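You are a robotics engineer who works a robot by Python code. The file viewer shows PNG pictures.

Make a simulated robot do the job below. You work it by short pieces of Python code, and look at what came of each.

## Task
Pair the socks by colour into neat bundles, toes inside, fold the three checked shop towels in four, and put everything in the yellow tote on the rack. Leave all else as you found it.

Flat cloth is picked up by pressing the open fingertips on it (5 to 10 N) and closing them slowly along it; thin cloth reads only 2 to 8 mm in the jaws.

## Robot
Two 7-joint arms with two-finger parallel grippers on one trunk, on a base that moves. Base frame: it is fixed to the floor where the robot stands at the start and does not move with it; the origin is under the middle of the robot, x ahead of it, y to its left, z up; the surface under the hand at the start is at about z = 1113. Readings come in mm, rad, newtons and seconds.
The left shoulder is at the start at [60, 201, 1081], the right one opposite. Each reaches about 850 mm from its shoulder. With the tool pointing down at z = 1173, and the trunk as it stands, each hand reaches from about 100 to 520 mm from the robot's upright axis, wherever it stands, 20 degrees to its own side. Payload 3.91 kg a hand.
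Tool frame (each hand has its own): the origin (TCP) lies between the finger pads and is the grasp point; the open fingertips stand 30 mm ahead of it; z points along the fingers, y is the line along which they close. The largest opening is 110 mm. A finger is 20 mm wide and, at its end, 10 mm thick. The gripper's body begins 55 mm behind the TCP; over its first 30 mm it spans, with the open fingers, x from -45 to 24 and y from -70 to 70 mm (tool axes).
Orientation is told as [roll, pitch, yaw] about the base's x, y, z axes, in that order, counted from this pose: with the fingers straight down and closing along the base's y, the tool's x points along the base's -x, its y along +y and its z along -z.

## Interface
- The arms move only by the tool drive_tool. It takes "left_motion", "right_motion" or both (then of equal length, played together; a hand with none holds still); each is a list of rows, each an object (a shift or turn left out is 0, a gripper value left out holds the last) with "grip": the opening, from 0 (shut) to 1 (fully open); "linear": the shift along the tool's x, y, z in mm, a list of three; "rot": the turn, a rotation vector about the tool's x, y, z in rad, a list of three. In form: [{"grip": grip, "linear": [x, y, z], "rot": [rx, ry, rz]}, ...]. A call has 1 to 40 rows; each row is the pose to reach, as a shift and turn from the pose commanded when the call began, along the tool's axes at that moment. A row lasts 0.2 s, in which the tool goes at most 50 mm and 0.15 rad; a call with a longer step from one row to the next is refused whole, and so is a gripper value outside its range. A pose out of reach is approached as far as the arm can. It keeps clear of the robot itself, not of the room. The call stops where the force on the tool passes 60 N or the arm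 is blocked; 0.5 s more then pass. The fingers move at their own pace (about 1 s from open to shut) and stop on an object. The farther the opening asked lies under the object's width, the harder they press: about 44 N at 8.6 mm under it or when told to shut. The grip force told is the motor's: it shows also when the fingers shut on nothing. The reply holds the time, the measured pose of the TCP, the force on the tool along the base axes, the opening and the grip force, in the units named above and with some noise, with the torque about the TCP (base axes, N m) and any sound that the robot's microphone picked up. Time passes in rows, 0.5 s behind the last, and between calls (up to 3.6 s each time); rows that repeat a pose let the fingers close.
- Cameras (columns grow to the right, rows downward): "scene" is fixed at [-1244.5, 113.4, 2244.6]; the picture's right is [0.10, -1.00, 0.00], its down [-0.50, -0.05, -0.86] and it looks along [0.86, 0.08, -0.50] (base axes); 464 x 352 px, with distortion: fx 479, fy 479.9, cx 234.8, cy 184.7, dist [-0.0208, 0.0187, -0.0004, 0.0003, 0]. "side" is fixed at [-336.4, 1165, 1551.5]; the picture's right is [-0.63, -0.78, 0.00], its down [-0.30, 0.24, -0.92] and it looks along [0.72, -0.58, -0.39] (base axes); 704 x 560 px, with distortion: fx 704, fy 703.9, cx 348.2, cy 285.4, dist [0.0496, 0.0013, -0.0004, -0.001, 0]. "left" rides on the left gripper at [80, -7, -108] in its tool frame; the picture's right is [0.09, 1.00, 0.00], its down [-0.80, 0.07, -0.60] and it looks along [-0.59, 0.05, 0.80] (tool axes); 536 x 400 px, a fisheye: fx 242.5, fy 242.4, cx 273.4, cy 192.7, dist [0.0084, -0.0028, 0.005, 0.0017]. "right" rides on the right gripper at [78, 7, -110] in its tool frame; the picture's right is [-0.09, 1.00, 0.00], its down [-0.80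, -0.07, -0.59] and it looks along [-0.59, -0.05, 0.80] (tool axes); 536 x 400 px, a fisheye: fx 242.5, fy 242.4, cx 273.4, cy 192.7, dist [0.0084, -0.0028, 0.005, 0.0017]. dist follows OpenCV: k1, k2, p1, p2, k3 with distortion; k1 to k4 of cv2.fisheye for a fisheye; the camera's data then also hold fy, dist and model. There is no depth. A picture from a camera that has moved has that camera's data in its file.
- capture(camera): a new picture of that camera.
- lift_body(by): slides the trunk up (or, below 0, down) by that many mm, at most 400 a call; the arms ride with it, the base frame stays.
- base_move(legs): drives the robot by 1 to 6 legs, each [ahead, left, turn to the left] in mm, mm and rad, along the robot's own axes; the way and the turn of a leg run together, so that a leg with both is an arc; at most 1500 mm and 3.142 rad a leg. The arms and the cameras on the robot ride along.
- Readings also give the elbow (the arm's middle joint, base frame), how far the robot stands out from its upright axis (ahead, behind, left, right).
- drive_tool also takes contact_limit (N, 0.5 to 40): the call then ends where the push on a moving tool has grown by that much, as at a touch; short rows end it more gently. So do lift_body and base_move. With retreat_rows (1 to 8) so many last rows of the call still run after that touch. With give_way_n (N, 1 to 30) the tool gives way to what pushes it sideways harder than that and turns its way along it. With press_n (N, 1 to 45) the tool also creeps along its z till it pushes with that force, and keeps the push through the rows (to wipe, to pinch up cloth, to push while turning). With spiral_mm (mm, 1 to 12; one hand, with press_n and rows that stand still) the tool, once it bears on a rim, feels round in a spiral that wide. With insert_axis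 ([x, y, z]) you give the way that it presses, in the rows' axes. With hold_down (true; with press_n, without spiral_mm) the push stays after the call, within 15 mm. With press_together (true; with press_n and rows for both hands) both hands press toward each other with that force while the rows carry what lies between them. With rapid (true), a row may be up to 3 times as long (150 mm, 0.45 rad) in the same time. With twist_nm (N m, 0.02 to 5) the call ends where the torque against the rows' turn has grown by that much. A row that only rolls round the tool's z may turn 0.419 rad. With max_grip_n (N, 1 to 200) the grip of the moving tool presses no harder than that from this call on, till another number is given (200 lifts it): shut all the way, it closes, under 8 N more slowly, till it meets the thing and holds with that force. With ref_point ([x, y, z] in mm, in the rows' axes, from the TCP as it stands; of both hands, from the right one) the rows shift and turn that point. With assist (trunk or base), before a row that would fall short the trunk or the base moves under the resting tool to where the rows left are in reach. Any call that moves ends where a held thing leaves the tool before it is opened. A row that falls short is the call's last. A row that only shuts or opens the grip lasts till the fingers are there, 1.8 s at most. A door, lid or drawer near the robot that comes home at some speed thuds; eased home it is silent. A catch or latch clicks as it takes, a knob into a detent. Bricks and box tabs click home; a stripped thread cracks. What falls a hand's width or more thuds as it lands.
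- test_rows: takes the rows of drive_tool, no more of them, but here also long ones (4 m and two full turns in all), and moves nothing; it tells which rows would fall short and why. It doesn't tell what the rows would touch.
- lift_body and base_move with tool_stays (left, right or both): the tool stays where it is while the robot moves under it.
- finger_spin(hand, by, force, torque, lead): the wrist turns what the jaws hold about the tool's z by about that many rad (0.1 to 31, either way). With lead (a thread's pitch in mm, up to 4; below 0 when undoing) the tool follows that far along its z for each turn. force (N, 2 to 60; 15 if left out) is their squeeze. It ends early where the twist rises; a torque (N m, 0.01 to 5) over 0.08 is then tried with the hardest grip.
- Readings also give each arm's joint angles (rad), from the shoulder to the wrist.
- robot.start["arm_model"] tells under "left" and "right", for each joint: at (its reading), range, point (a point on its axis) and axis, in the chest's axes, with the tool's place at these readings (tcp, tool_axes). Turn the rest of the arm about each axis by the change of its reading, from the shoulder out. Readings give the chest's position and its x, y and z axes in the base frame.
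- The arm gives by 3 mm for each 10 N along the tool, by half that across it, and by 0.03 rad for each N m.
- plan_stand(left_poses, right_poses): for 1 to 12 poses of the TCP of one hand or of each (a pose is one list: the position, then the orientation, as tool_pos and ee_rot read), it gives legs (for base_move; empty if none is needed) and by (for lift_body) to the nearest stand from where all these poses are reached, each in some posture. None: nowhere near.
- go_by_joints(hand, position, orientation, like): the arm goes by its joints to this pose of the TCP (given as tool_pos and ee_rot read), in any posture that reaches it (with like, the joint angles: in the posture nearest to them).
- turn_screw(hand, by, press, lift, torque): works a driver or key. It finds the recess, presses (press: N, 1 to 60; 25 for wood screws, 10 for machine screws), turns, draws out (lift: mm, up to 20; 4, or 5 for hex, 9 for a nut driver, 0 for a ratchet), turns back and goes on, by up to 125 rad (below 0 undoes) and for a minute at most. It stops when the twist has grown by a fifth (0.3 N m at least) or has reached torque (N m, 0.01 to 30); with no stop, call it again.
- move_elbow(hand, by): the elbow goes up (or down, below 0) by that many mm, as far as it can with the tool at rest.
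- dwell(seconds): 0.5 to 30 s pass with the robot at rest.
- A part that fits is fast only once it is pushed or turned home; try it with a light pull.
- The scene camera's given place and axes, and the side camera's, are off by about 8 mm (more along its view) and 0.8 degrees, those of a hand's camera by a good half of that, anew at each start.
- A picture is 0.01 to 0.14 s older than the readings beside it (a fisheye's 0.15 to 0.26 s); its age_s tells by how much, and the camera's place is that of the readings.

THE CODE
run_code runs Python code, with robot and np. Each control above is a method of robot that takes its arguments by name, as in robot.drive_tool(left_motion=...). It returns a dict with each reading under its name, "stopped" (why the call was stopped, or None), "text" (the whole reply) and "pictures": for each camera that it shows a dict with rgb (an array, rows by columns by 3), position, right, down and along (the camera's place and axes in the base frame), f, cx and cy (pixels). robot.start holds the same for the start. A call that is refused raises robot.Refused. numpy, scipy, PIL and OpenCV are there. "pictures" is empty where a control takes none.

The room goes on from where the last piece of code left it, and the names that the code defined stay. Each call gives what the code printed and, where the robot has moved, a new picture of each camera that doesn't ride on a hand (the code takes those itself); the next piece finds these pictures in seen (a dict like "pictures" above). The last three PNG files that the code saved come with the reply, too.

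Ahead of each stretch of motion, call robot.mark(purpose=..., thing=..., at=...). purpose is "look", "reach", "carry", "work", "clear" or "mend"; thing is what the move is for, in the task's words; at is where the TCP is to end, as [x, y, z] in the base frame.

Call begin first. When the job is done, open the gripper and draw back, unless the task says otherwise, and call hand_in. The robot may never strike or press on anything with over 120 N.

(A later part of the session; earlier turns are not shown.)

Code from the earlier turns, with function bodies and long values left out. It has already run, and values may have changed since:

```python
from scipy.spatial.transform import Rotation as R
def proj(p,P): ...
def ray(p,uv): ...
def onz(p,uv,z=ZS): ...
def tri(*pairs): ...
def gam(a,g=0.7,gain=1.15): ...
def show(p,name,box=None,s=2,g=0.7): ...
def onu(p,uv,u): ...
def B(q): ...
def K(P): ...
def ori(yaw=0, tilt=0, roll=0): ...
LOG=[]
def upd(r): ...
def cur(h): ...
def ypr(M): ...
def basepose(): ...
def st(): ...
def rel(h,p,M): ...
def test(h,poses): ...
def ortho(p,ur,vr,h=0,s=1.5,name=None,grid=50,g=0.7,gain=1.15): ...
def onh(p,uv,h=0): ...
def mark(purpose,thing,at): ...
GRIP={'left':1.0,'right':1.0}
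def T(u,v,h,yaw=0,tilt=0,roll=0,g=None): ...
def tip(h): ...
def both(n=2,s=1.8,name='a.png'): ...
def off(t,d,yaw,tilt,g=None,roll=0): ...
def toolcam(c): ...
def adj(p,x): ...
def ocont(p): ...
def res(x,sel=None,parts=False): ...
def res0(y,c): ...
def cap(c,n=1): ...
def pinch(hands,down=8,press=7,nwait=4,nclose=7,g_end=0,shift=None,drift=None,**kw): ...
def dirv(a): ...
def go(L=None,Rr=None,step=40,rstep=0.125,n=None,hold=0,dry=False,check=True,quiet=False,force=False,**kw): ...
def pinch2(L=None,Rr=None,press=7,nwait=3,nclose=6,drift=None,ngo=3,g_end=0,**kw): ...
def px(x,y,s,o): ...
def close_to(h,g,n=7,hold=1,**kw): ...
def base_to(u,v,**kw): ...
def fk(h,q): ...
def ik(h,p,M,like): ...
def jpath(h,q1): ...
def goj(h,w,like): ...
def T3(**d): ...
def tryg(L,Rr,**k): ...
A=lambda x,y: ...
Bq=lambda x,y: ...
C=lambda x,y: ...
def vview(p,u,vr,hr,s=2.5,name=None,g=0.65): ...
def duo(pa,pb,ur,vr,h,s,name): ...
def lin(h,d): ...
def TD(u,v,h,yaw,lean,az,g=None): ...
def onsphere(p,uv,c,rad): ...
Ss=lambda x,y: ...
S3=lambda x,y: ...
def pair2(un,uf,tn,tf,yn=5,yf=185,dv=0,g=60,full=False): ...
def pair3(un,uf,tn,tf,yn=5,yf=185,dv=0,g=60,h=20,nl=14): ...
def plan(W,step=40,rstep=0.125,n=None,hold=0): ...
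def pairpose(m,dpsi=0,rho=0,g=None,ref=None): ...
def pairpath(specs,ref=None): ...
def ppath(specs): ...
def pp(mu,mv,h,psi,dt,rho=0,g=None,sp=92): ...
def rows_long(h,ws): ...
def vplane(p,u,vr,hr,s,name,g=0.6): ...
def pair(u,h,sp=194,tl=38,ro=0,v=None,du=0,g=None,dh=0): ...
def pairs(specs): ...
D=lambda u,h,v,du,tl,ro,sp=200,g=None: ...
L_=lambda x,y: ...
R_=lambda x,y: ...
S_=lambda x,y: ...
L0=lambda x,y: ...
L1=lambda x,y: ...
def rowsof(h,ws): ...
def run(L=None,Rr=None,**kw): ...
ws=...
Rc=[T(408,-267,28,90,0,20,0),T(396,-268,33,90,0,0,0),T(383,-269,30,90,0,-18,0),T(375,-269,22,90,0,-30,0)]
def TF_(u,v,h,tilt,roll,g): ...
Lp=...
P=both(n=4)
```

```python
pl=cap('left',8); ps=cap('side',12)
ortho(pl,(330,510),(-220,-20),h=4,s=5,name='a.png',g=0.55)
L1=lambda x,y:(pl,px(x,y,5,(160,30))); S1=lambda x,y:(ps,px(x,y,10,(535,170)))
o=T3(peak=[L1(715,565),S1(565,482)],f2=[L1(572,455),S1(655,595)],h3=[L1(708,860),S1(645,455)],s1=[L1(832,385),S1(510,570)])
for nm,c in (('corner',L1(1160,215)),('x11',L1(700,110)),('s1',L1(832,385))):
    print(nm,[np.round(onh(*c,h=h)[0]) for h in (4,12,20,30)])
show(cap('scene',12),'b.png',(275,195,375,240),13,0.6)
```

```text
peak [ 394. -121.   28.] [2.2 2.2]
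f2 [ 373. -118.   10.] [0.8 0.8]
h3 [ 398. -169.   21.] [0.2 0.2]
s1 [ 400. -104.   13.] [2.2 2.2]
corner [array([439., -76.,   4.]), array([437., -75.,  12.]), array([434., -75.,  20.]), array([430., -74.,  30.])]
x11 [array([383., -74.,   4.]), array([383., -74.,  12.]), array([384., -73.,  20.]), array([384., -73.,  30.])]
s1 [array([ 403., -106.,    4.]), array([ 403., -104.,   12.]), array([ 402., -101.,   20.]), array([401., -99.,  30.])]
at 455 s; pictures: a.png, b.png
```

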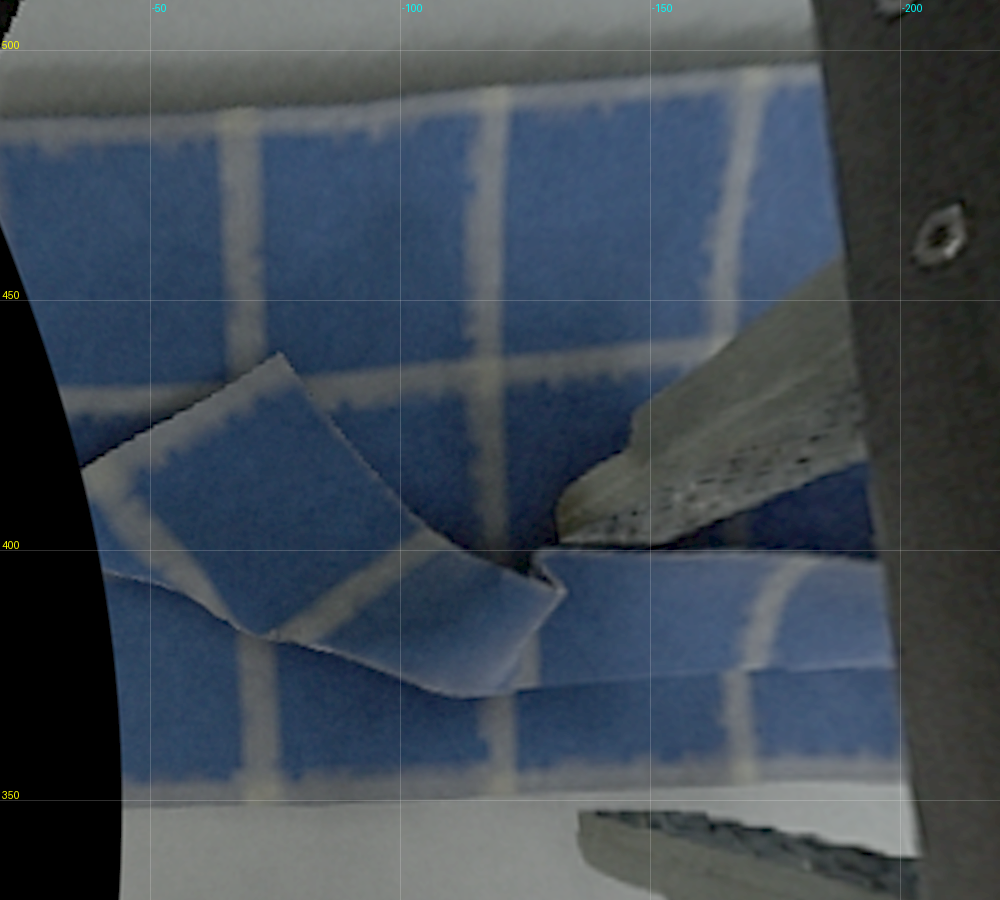

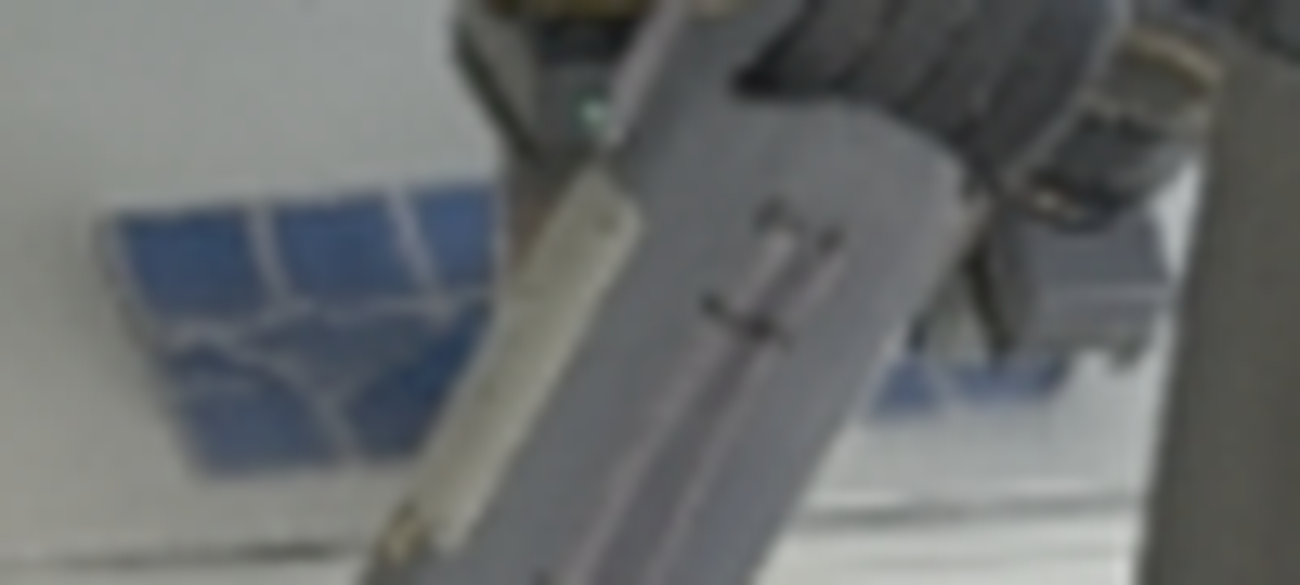

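```python
def TS(u,v,h,yaw,tilt,roll,g):
    """pose given by the inner tip edge of the far (+u) finger"""
    M=ori(yaw,tilt,roll); y=M[:,1]*np.sign(M[0,1]); c=np.array([u,v,h])-y*g/2
    return T(*c,yaw,tilt,roll,g)
Lp=[TS(403,-138,8.5,-92,0,-20,40),TS(400,-132,9.5,-96,-2,-32,30),TS(387,-121,10.5,-100,-4,-34,28),TS(388,-108,11,-108,-6,-34,28),TS(395,-94,12,-116,-8,-34,28)]
print(np.round(Lp[-1][1],2))
print(tryg(Lp,None,step=8))
mark('mend','blue checked towel',(400,-92,45))
r=go(Lp,None,step=8)
P=both(n=4)
show(cap('side',10),'c.png',(535,170,660,255),10,0.6)
show(P['left'],'b.png',(160,30,400,220),5,0.55)
```

```text
[[ 0.43  0.78 -0.45]
 [ 0.89 -0.29  0.35]
 [ 0.14 -0.55 -0.82]]
OK
left tcp [397.5 -99.6  44.6] ytr [-115.9   -8.4  -34.2] gap 27.8 gf 0.1 F [ 0.2 -0.   0. ] elbow [ 186. -150.  288.] q [-1.08  0.98 -1.09  1.34  0.16  1.84 -1.91]
right tcp [ 359.8 -269.2   47.7] ytr [ 90.1  -0.2 -29.8] gap 1.8 gf 36.0 F [-1.2 -0.6  1.2] elbow [  75. -492.  346.] q [-0.44  0.06  0.3   2.16 -0.82  0.9  -0.41]
base [-1.61500e+00 -1.85756e+02  6.00000e-03] t 457.6 trunk [-583.0, 7.0] stopped None
at 458 s; pictures: scene, side, a.png, c.png, b.png
```

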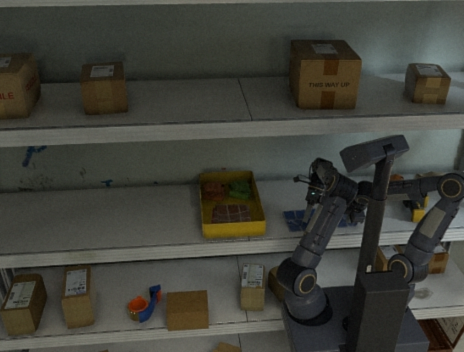

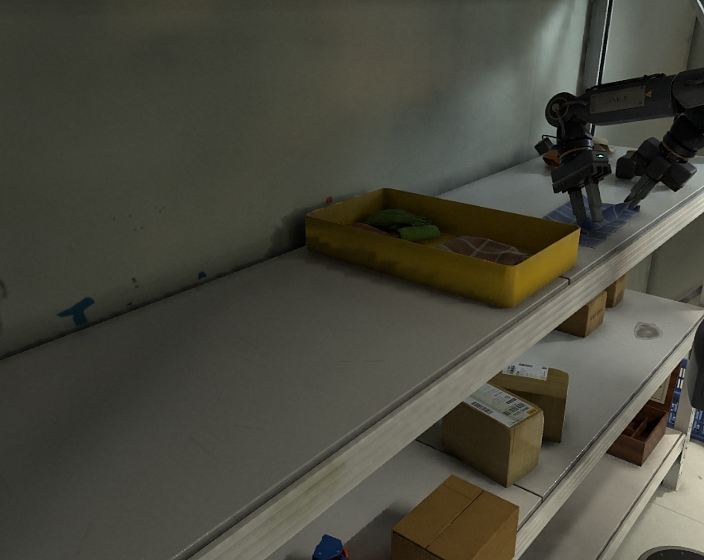

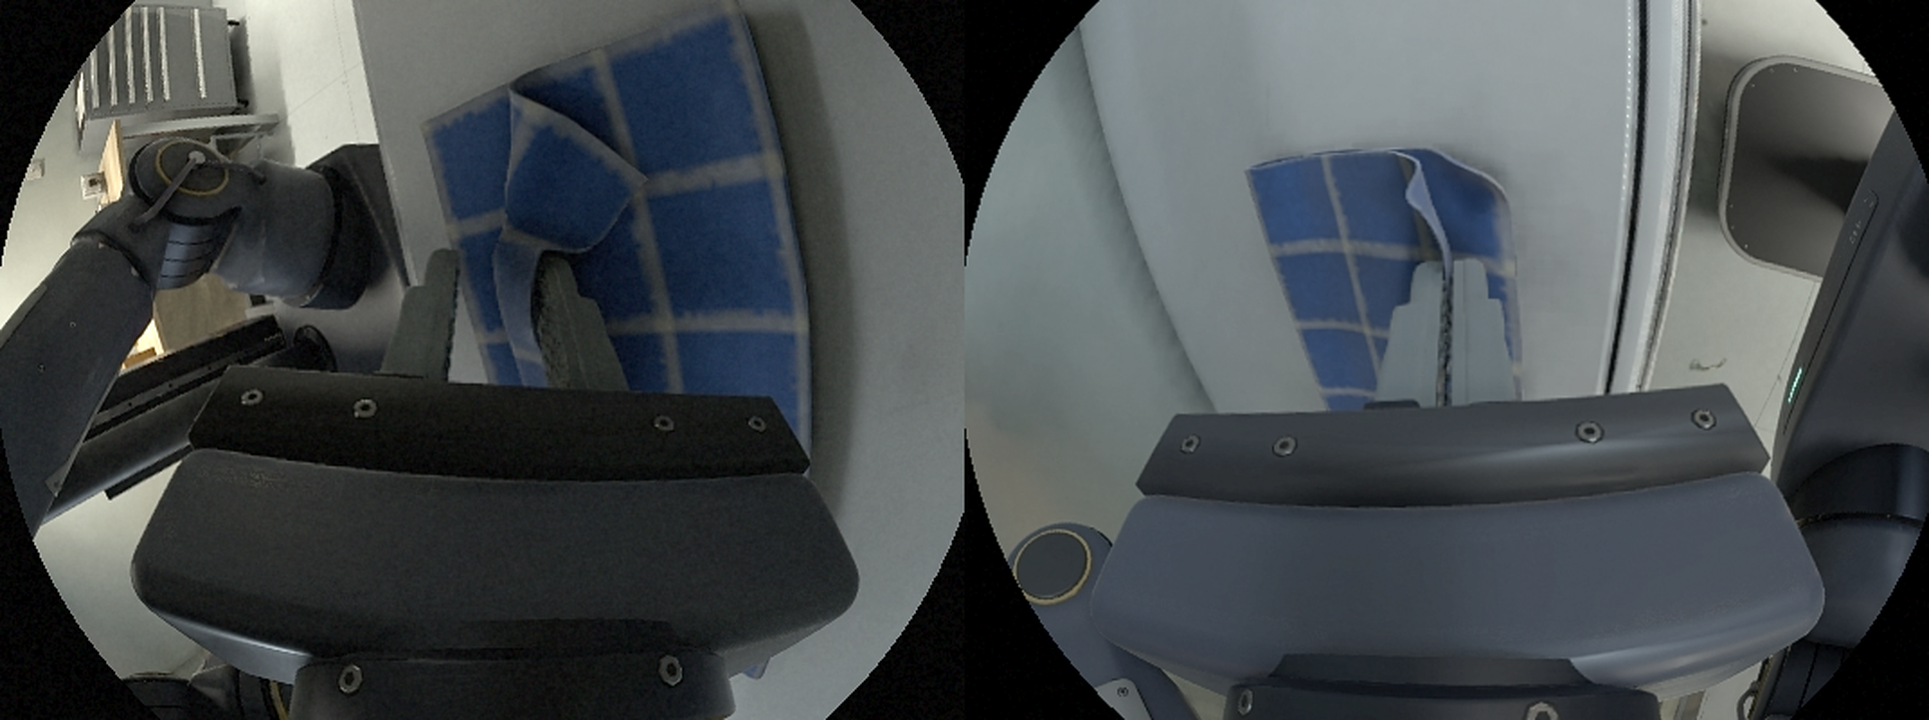

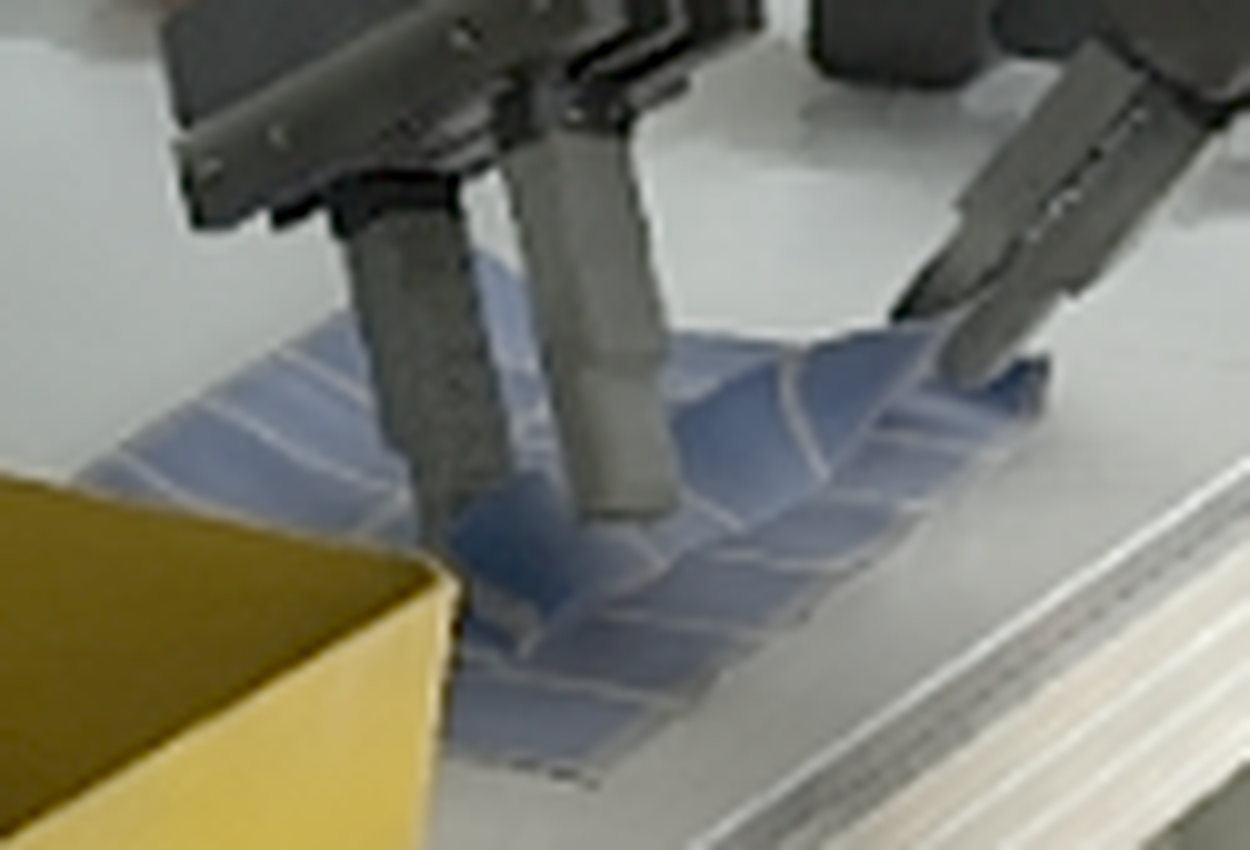

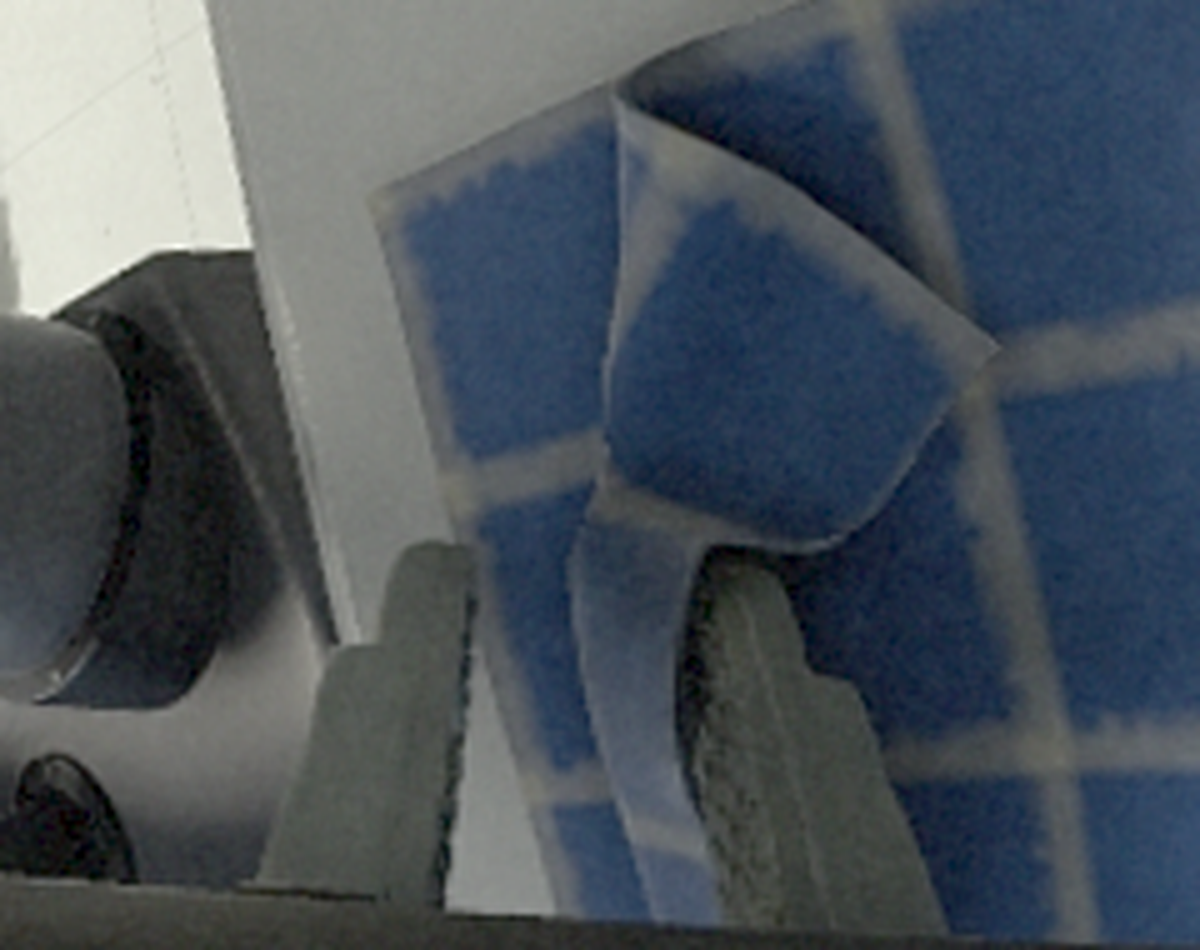

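```python
ws=[TS(393,-93,12,-116,-8,-34,22),TS(391,-92,12.5,-116,-8,-34,15),TS(390,-92,13,-116,-8,-34,8),TS(390,-92,13.5,-116,-8,-33,0),TS(390,-92,13.5,-116,-8,-33,0)]
r=run(L=ws)
P=both(n=4)
show(cap('side',10),'c.png',(535,170,660,255),10,0.6)
show(P['left'],'b.png',(160,30,400,220),5,0.55)
```

```text
left tcp [ 402.9 -103.    38.5] ytr [-116.    -8.   -32.7] gap 2.1 gf 19.4 F [0.  0.2 0. ] elbow [ 189. -150.  287.] q [-1.08  0.98 -1.08  1.34  0.18  1.81 -1.91]
right tcp [ 359.6 -269.2   47.7] ytr [ 90.1  -0.2 -29.8] gap 1.8 gf 35.9 F [-1.1 -0.5  1.3] elbow [  75. -492.  346.] q [-0.44  0.06  0.3   2.16 -0.82  0.9  -0.41]
base [-1.61500e+00 -1.85756e+02  6.00000e-03] t 458.9 trunk [-583.0, 7.0] stopped None
tips {'left': array([389.9, -92.7,  13.5])}
at 459 s; pictures: scene, side, a.png, c.png, b.png
```

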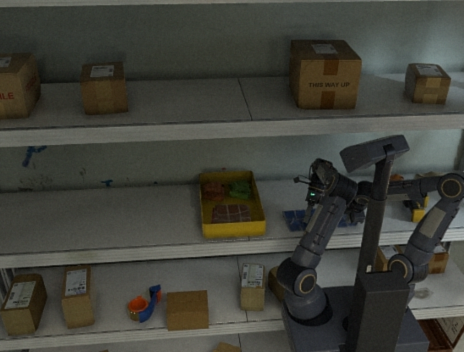

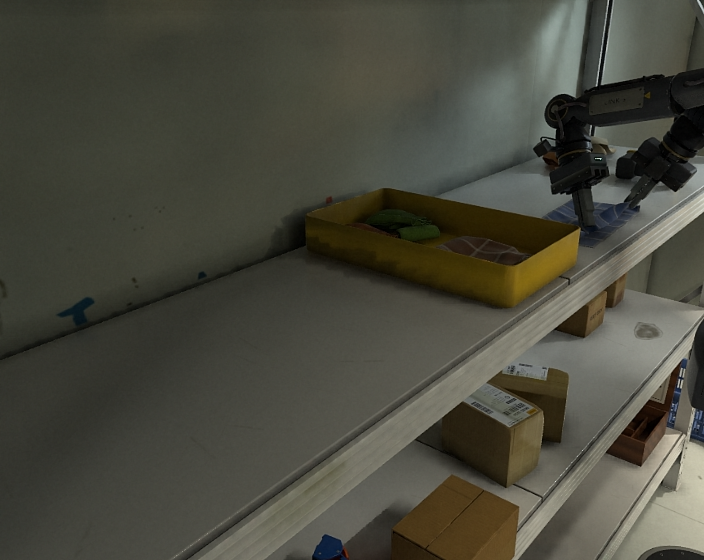

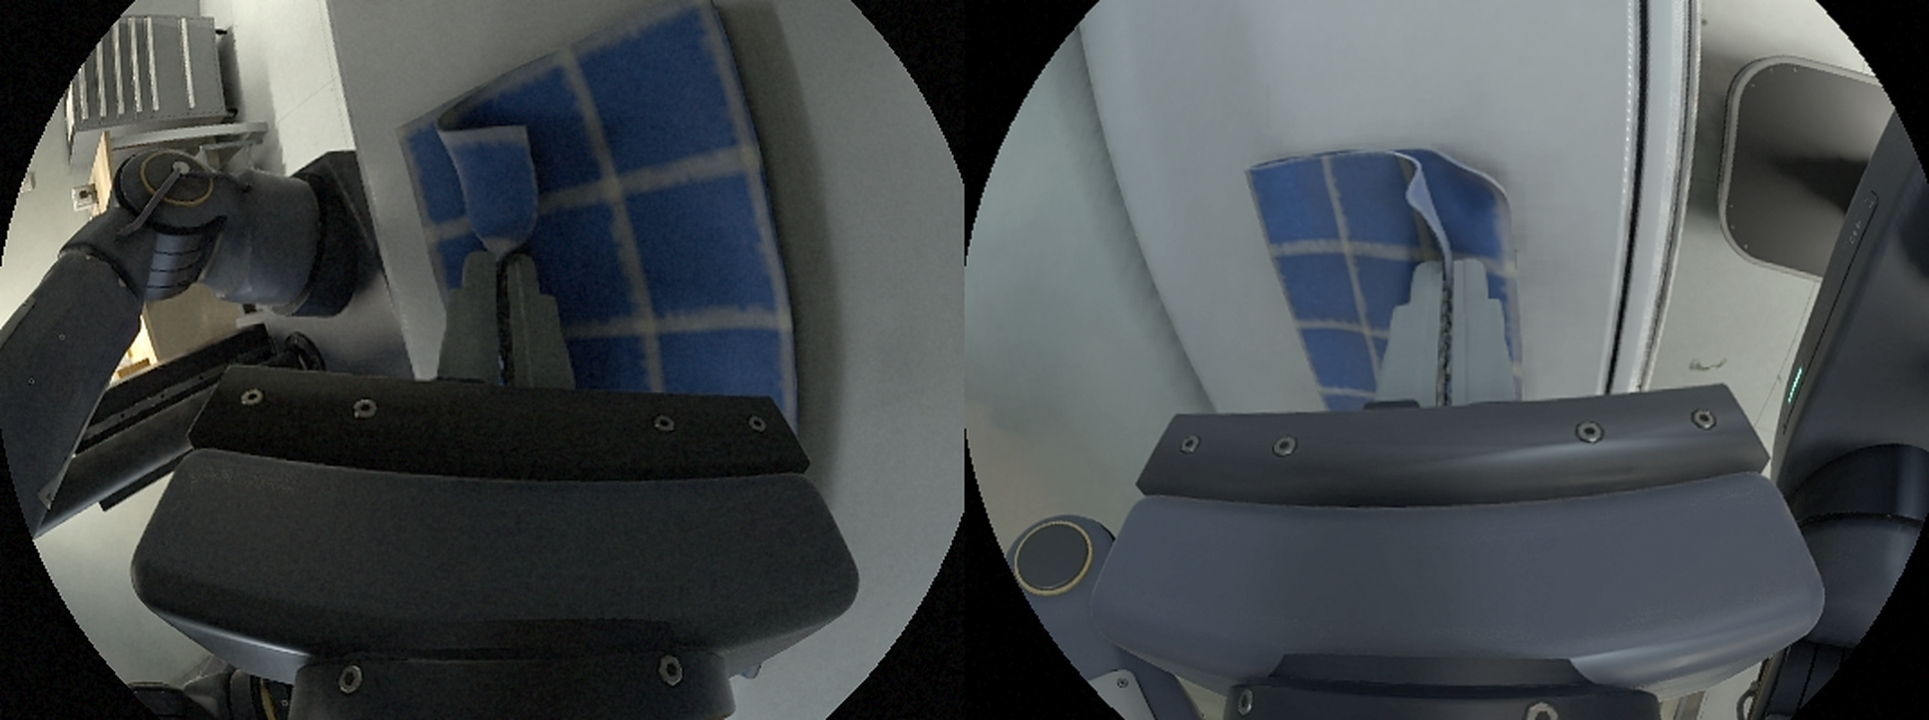

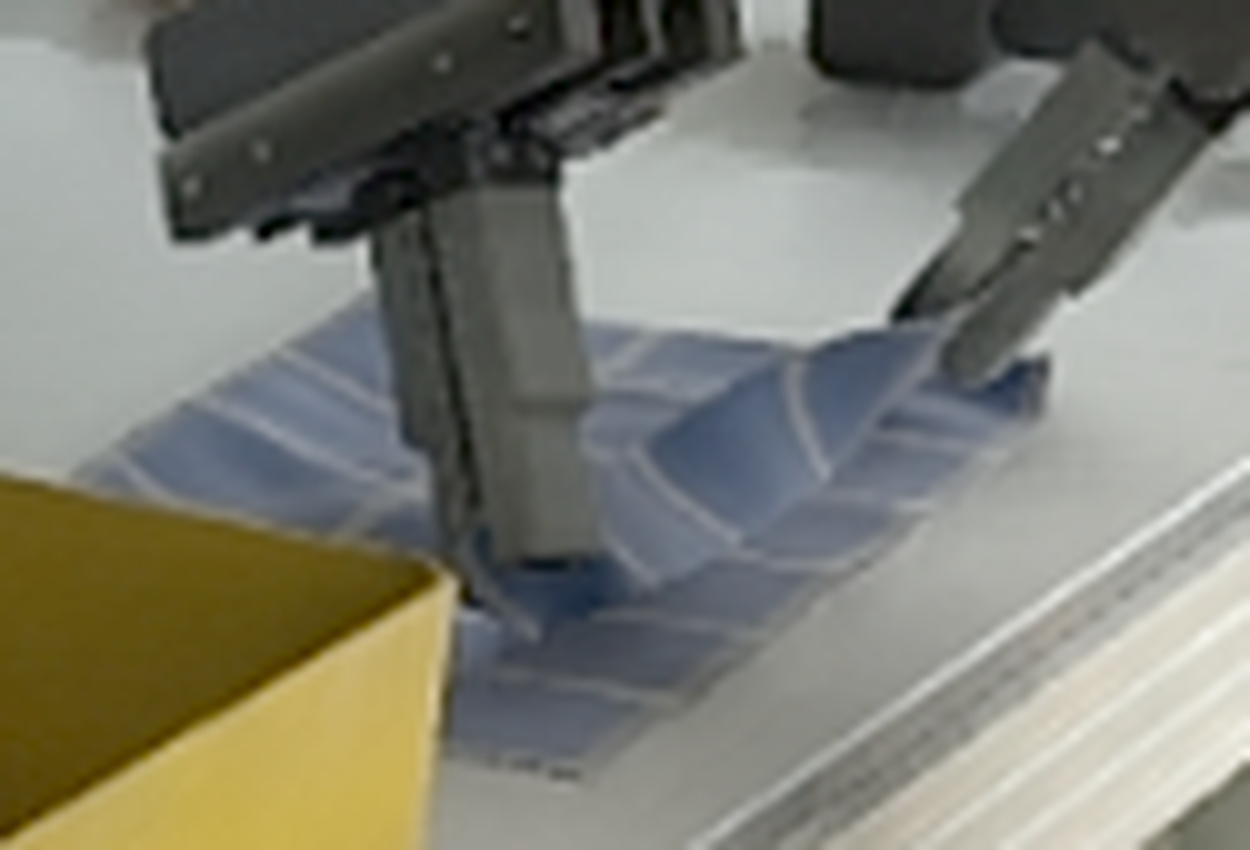

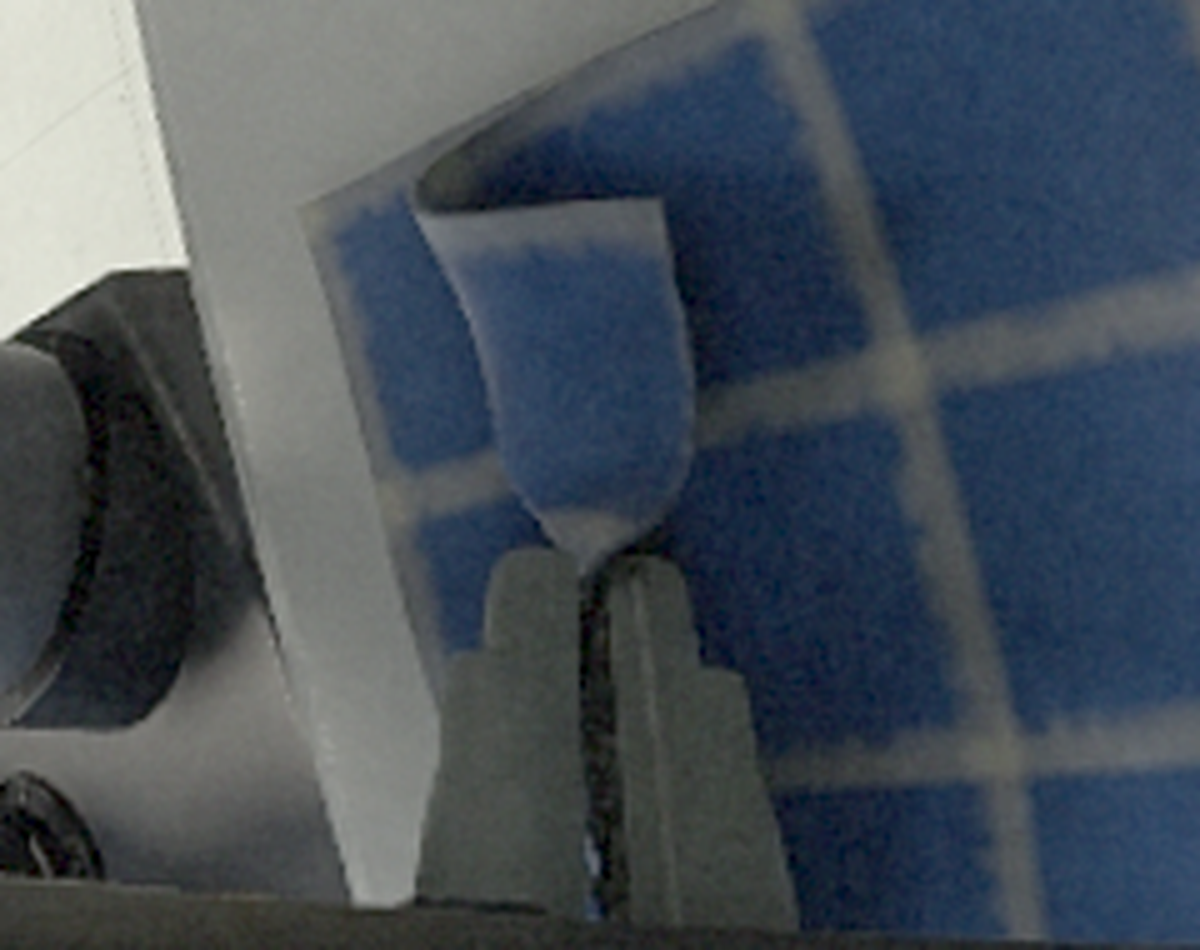

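```python
for ro in (40,35,30):
    Lc=[T(386,-90,26,-108,-4,-16,0),T(372,-87,36,-98,0,4,0),T(358,-85,30,-90,4,ro-10,0),T(351,-84,17,-88,6,ro,0)]
    Rc=[T(375,-269,22,90,0,-30,0),T(375,-269,22,90,0,-31,0),T(374,-269,20,90,2,-ro+3,0),T(374,-269,15,91,4,-ro,0)]
    t=tryg(Lc,Rc,step=12); print(ro,t)
    if t=='OK': break
mark('mend','blue checked towel',(335,-84,42))
r=go(Lc,Rc,step=12)
P=both(n=4)
show(cap('side',10),'c.png',(535,170,680,265),9,0.6)
duo(P['left'],P['right'],(300,560),(-360,0),3,2.4,'b.png')
```

```text
40 OK
left tcp [330.6 -81.6  40.4] ytr [-87.9   6.3  40.5] gap 2.1 gf 19.7 F [ 0.4 -2.8 -0.1] elbow [-88. -58. 323.] q [-2.26  0.72 -1.92  2.4   0.44  0.44 -1.52]
right tcp [ 353.5 -270.4   38.2] ytr [ 91.3   4.3 -40. ] gap 1.8 gf 35.8 F [-1.6  2.   1.5] elbow [  55. -501.  343.] q [-0.45 -0.01  0.29  2.33 -1.08  0.71 -0.13]
base [-1.61500e+00 -1.85756e+02  6.00000e-03] t 462.3 trunk [-583.0, 7.0] stopped None
at 462 s; pictures: scene, side, a.png, c.png, b.png
```

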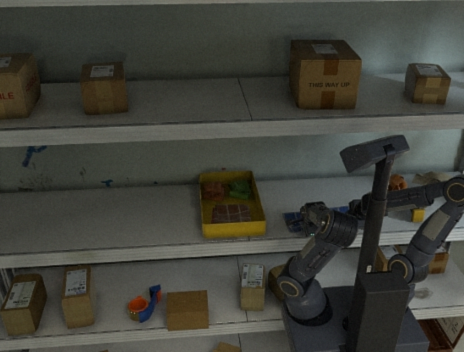

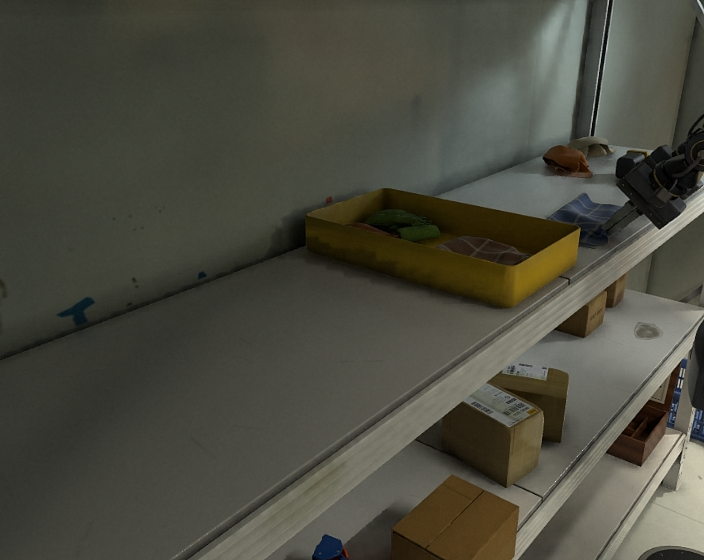

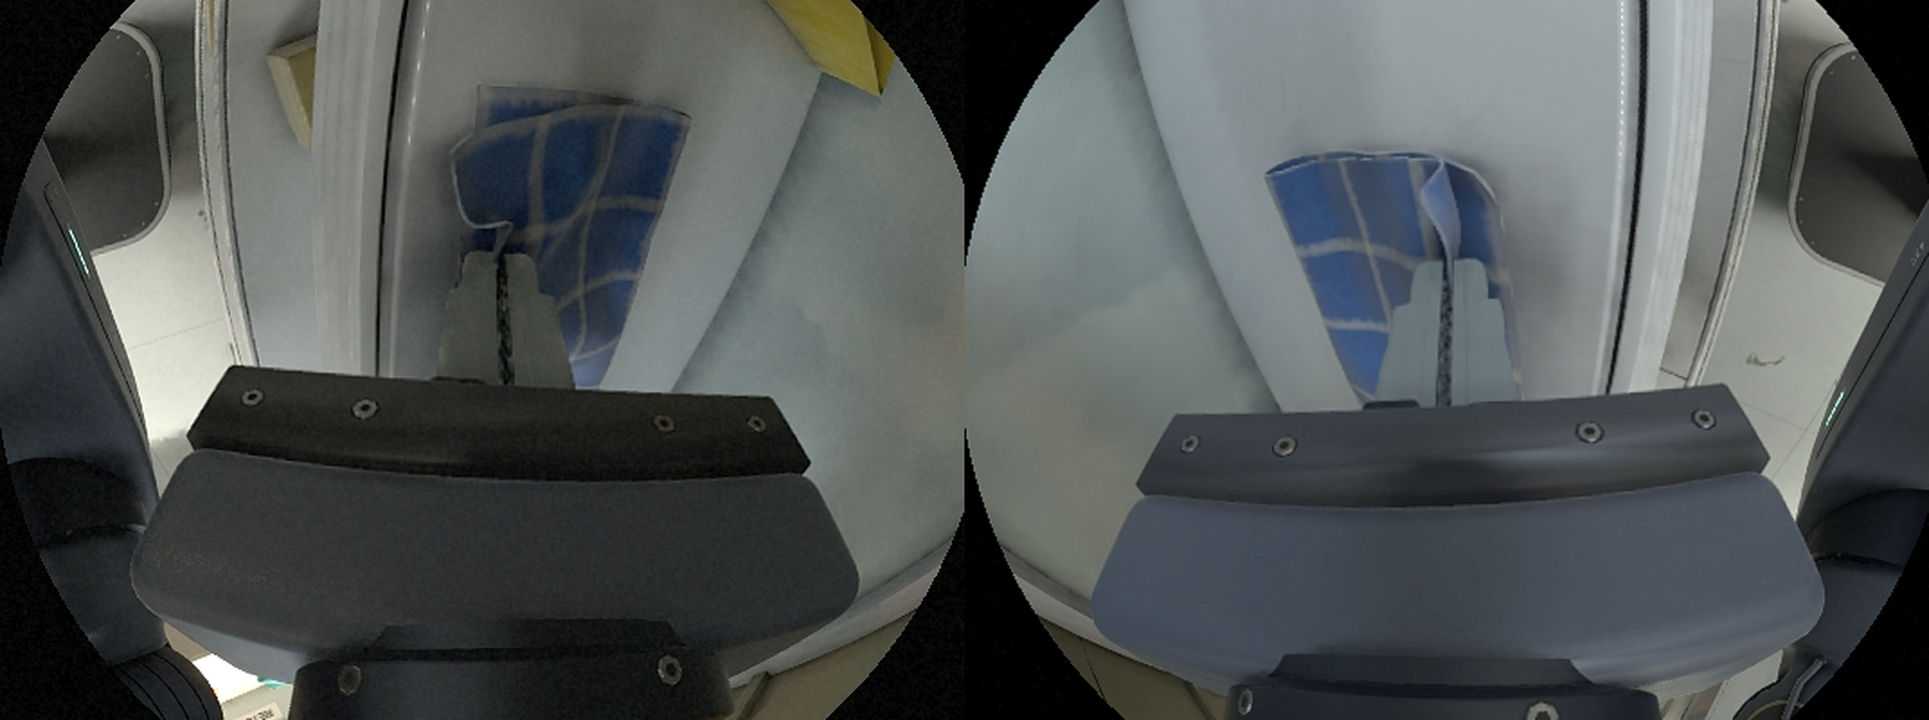

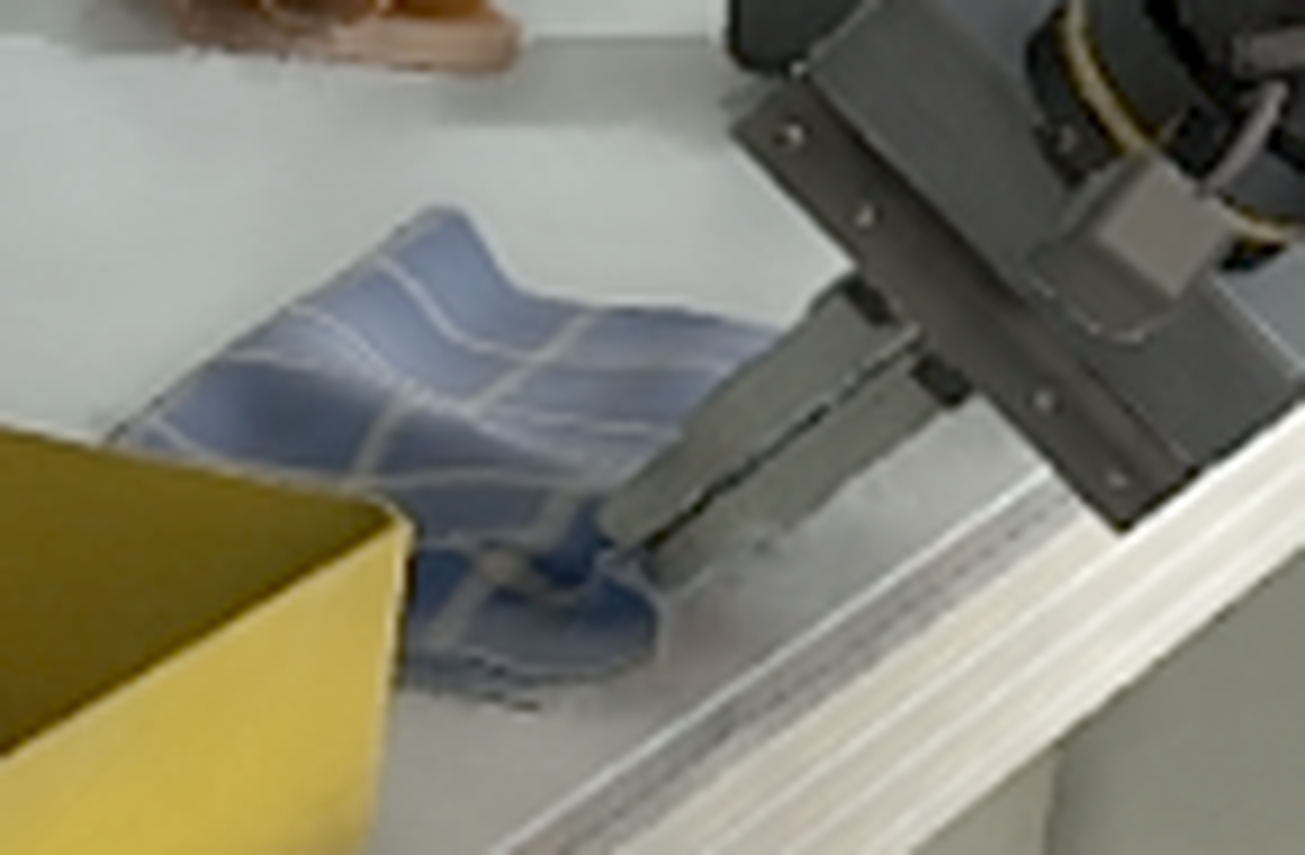

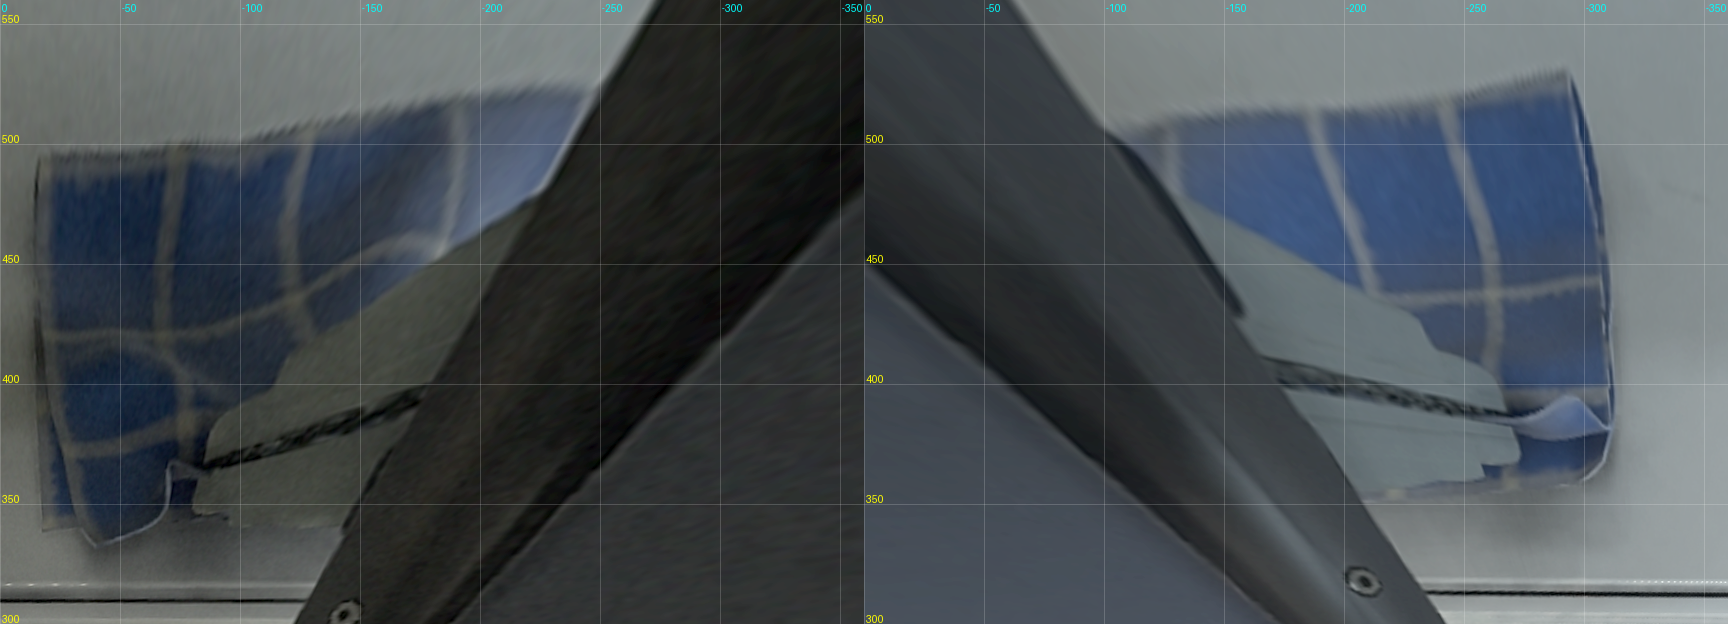

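```python
Lc=[T(351,-85,17,-88,6,40,0),T(351,-85,17,-88,6,40,0),T(351,-85,17,-88,6,40,0),T(351,-85,17,-88,6,40,0),T(351,-85,17,-88,6,40,0),T(351,-85,17,-88,6,40,0),
    T(351,-85,16,-88,6,39,8),T(349,-85,15,-88,6,38,12),T(343,-85,14,-88,6,35,12),T(335,-85,14,-88,6,31,12),T(327,-85,18,-88,6,26,14),T(324,-85,32,-88,6,20,20),T(326,-85,52,-88,6,14,28),T(334,-85,72,-88,6,8,36)]
Rc=[T(374,-269,15,91,4,-40,7),T(374,-269,15,91,4,-40,8),T(374,-274,15,91,4,-40,8),T(373,-283,14,91,4,-40,8),T(371,-292,13,91,4,-40,8),T(367,-298,12,91,4,-40,8),
    T(360,-300,11,91,4,-40,8),T(353,-301,11,91,4,-38,8),T(346,-301,10,91,4,-35,8),T(338,-301,11,91,4,-31,10),T(331,-301,18,91,4,-26,14),T(329,-299,32,91,4,-20,20),T(332,-297,52,91,4,-14,28),T(340,-295,72,91,4,-8,36)]
mark('clear','blue checked towel',(335,-190,100))
r=run(Lc,Rc)
P=both(n=4)
show(cap('side',10),'c.png',(535,170,680,265),9,0.6)
duo(P['left'],P['right'],(300,560),(-360,0),3,2.4,'b.png')
```

```text
left tcp [331.3 -81.6 102. ] ytr [-88.    6.1   7.5] gap 35.9 gf 0.0 F [-0.2 -0.2  0.1] elbow [ -5. -35. 355.] q [-1.92  0.54 -1.76  1.89  0.27  1.27 -1.46]
right tcp [ 336.6 -297.3  101.9] ytr [91.   4.1 -8. ] gap 35.9 gf 0.1 F [-1.  -0.8  1.4] elbow [  60. -500.  344.] q [-0.45  0.01  0.13  1.89 -0.32  1.29 -0.93]
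base [-1.61500e+00 -1.85756e+02  6.00000e-03] t 466.0 trunk [-583.0, 7.0] stopped None
tips {'left': array([335.3, -84.6,  72.4]), 'right': array([ 340.8, -295.1,   72.3])}
at 466 s; pictures: scene, side, a.png, c.png, b.png
```

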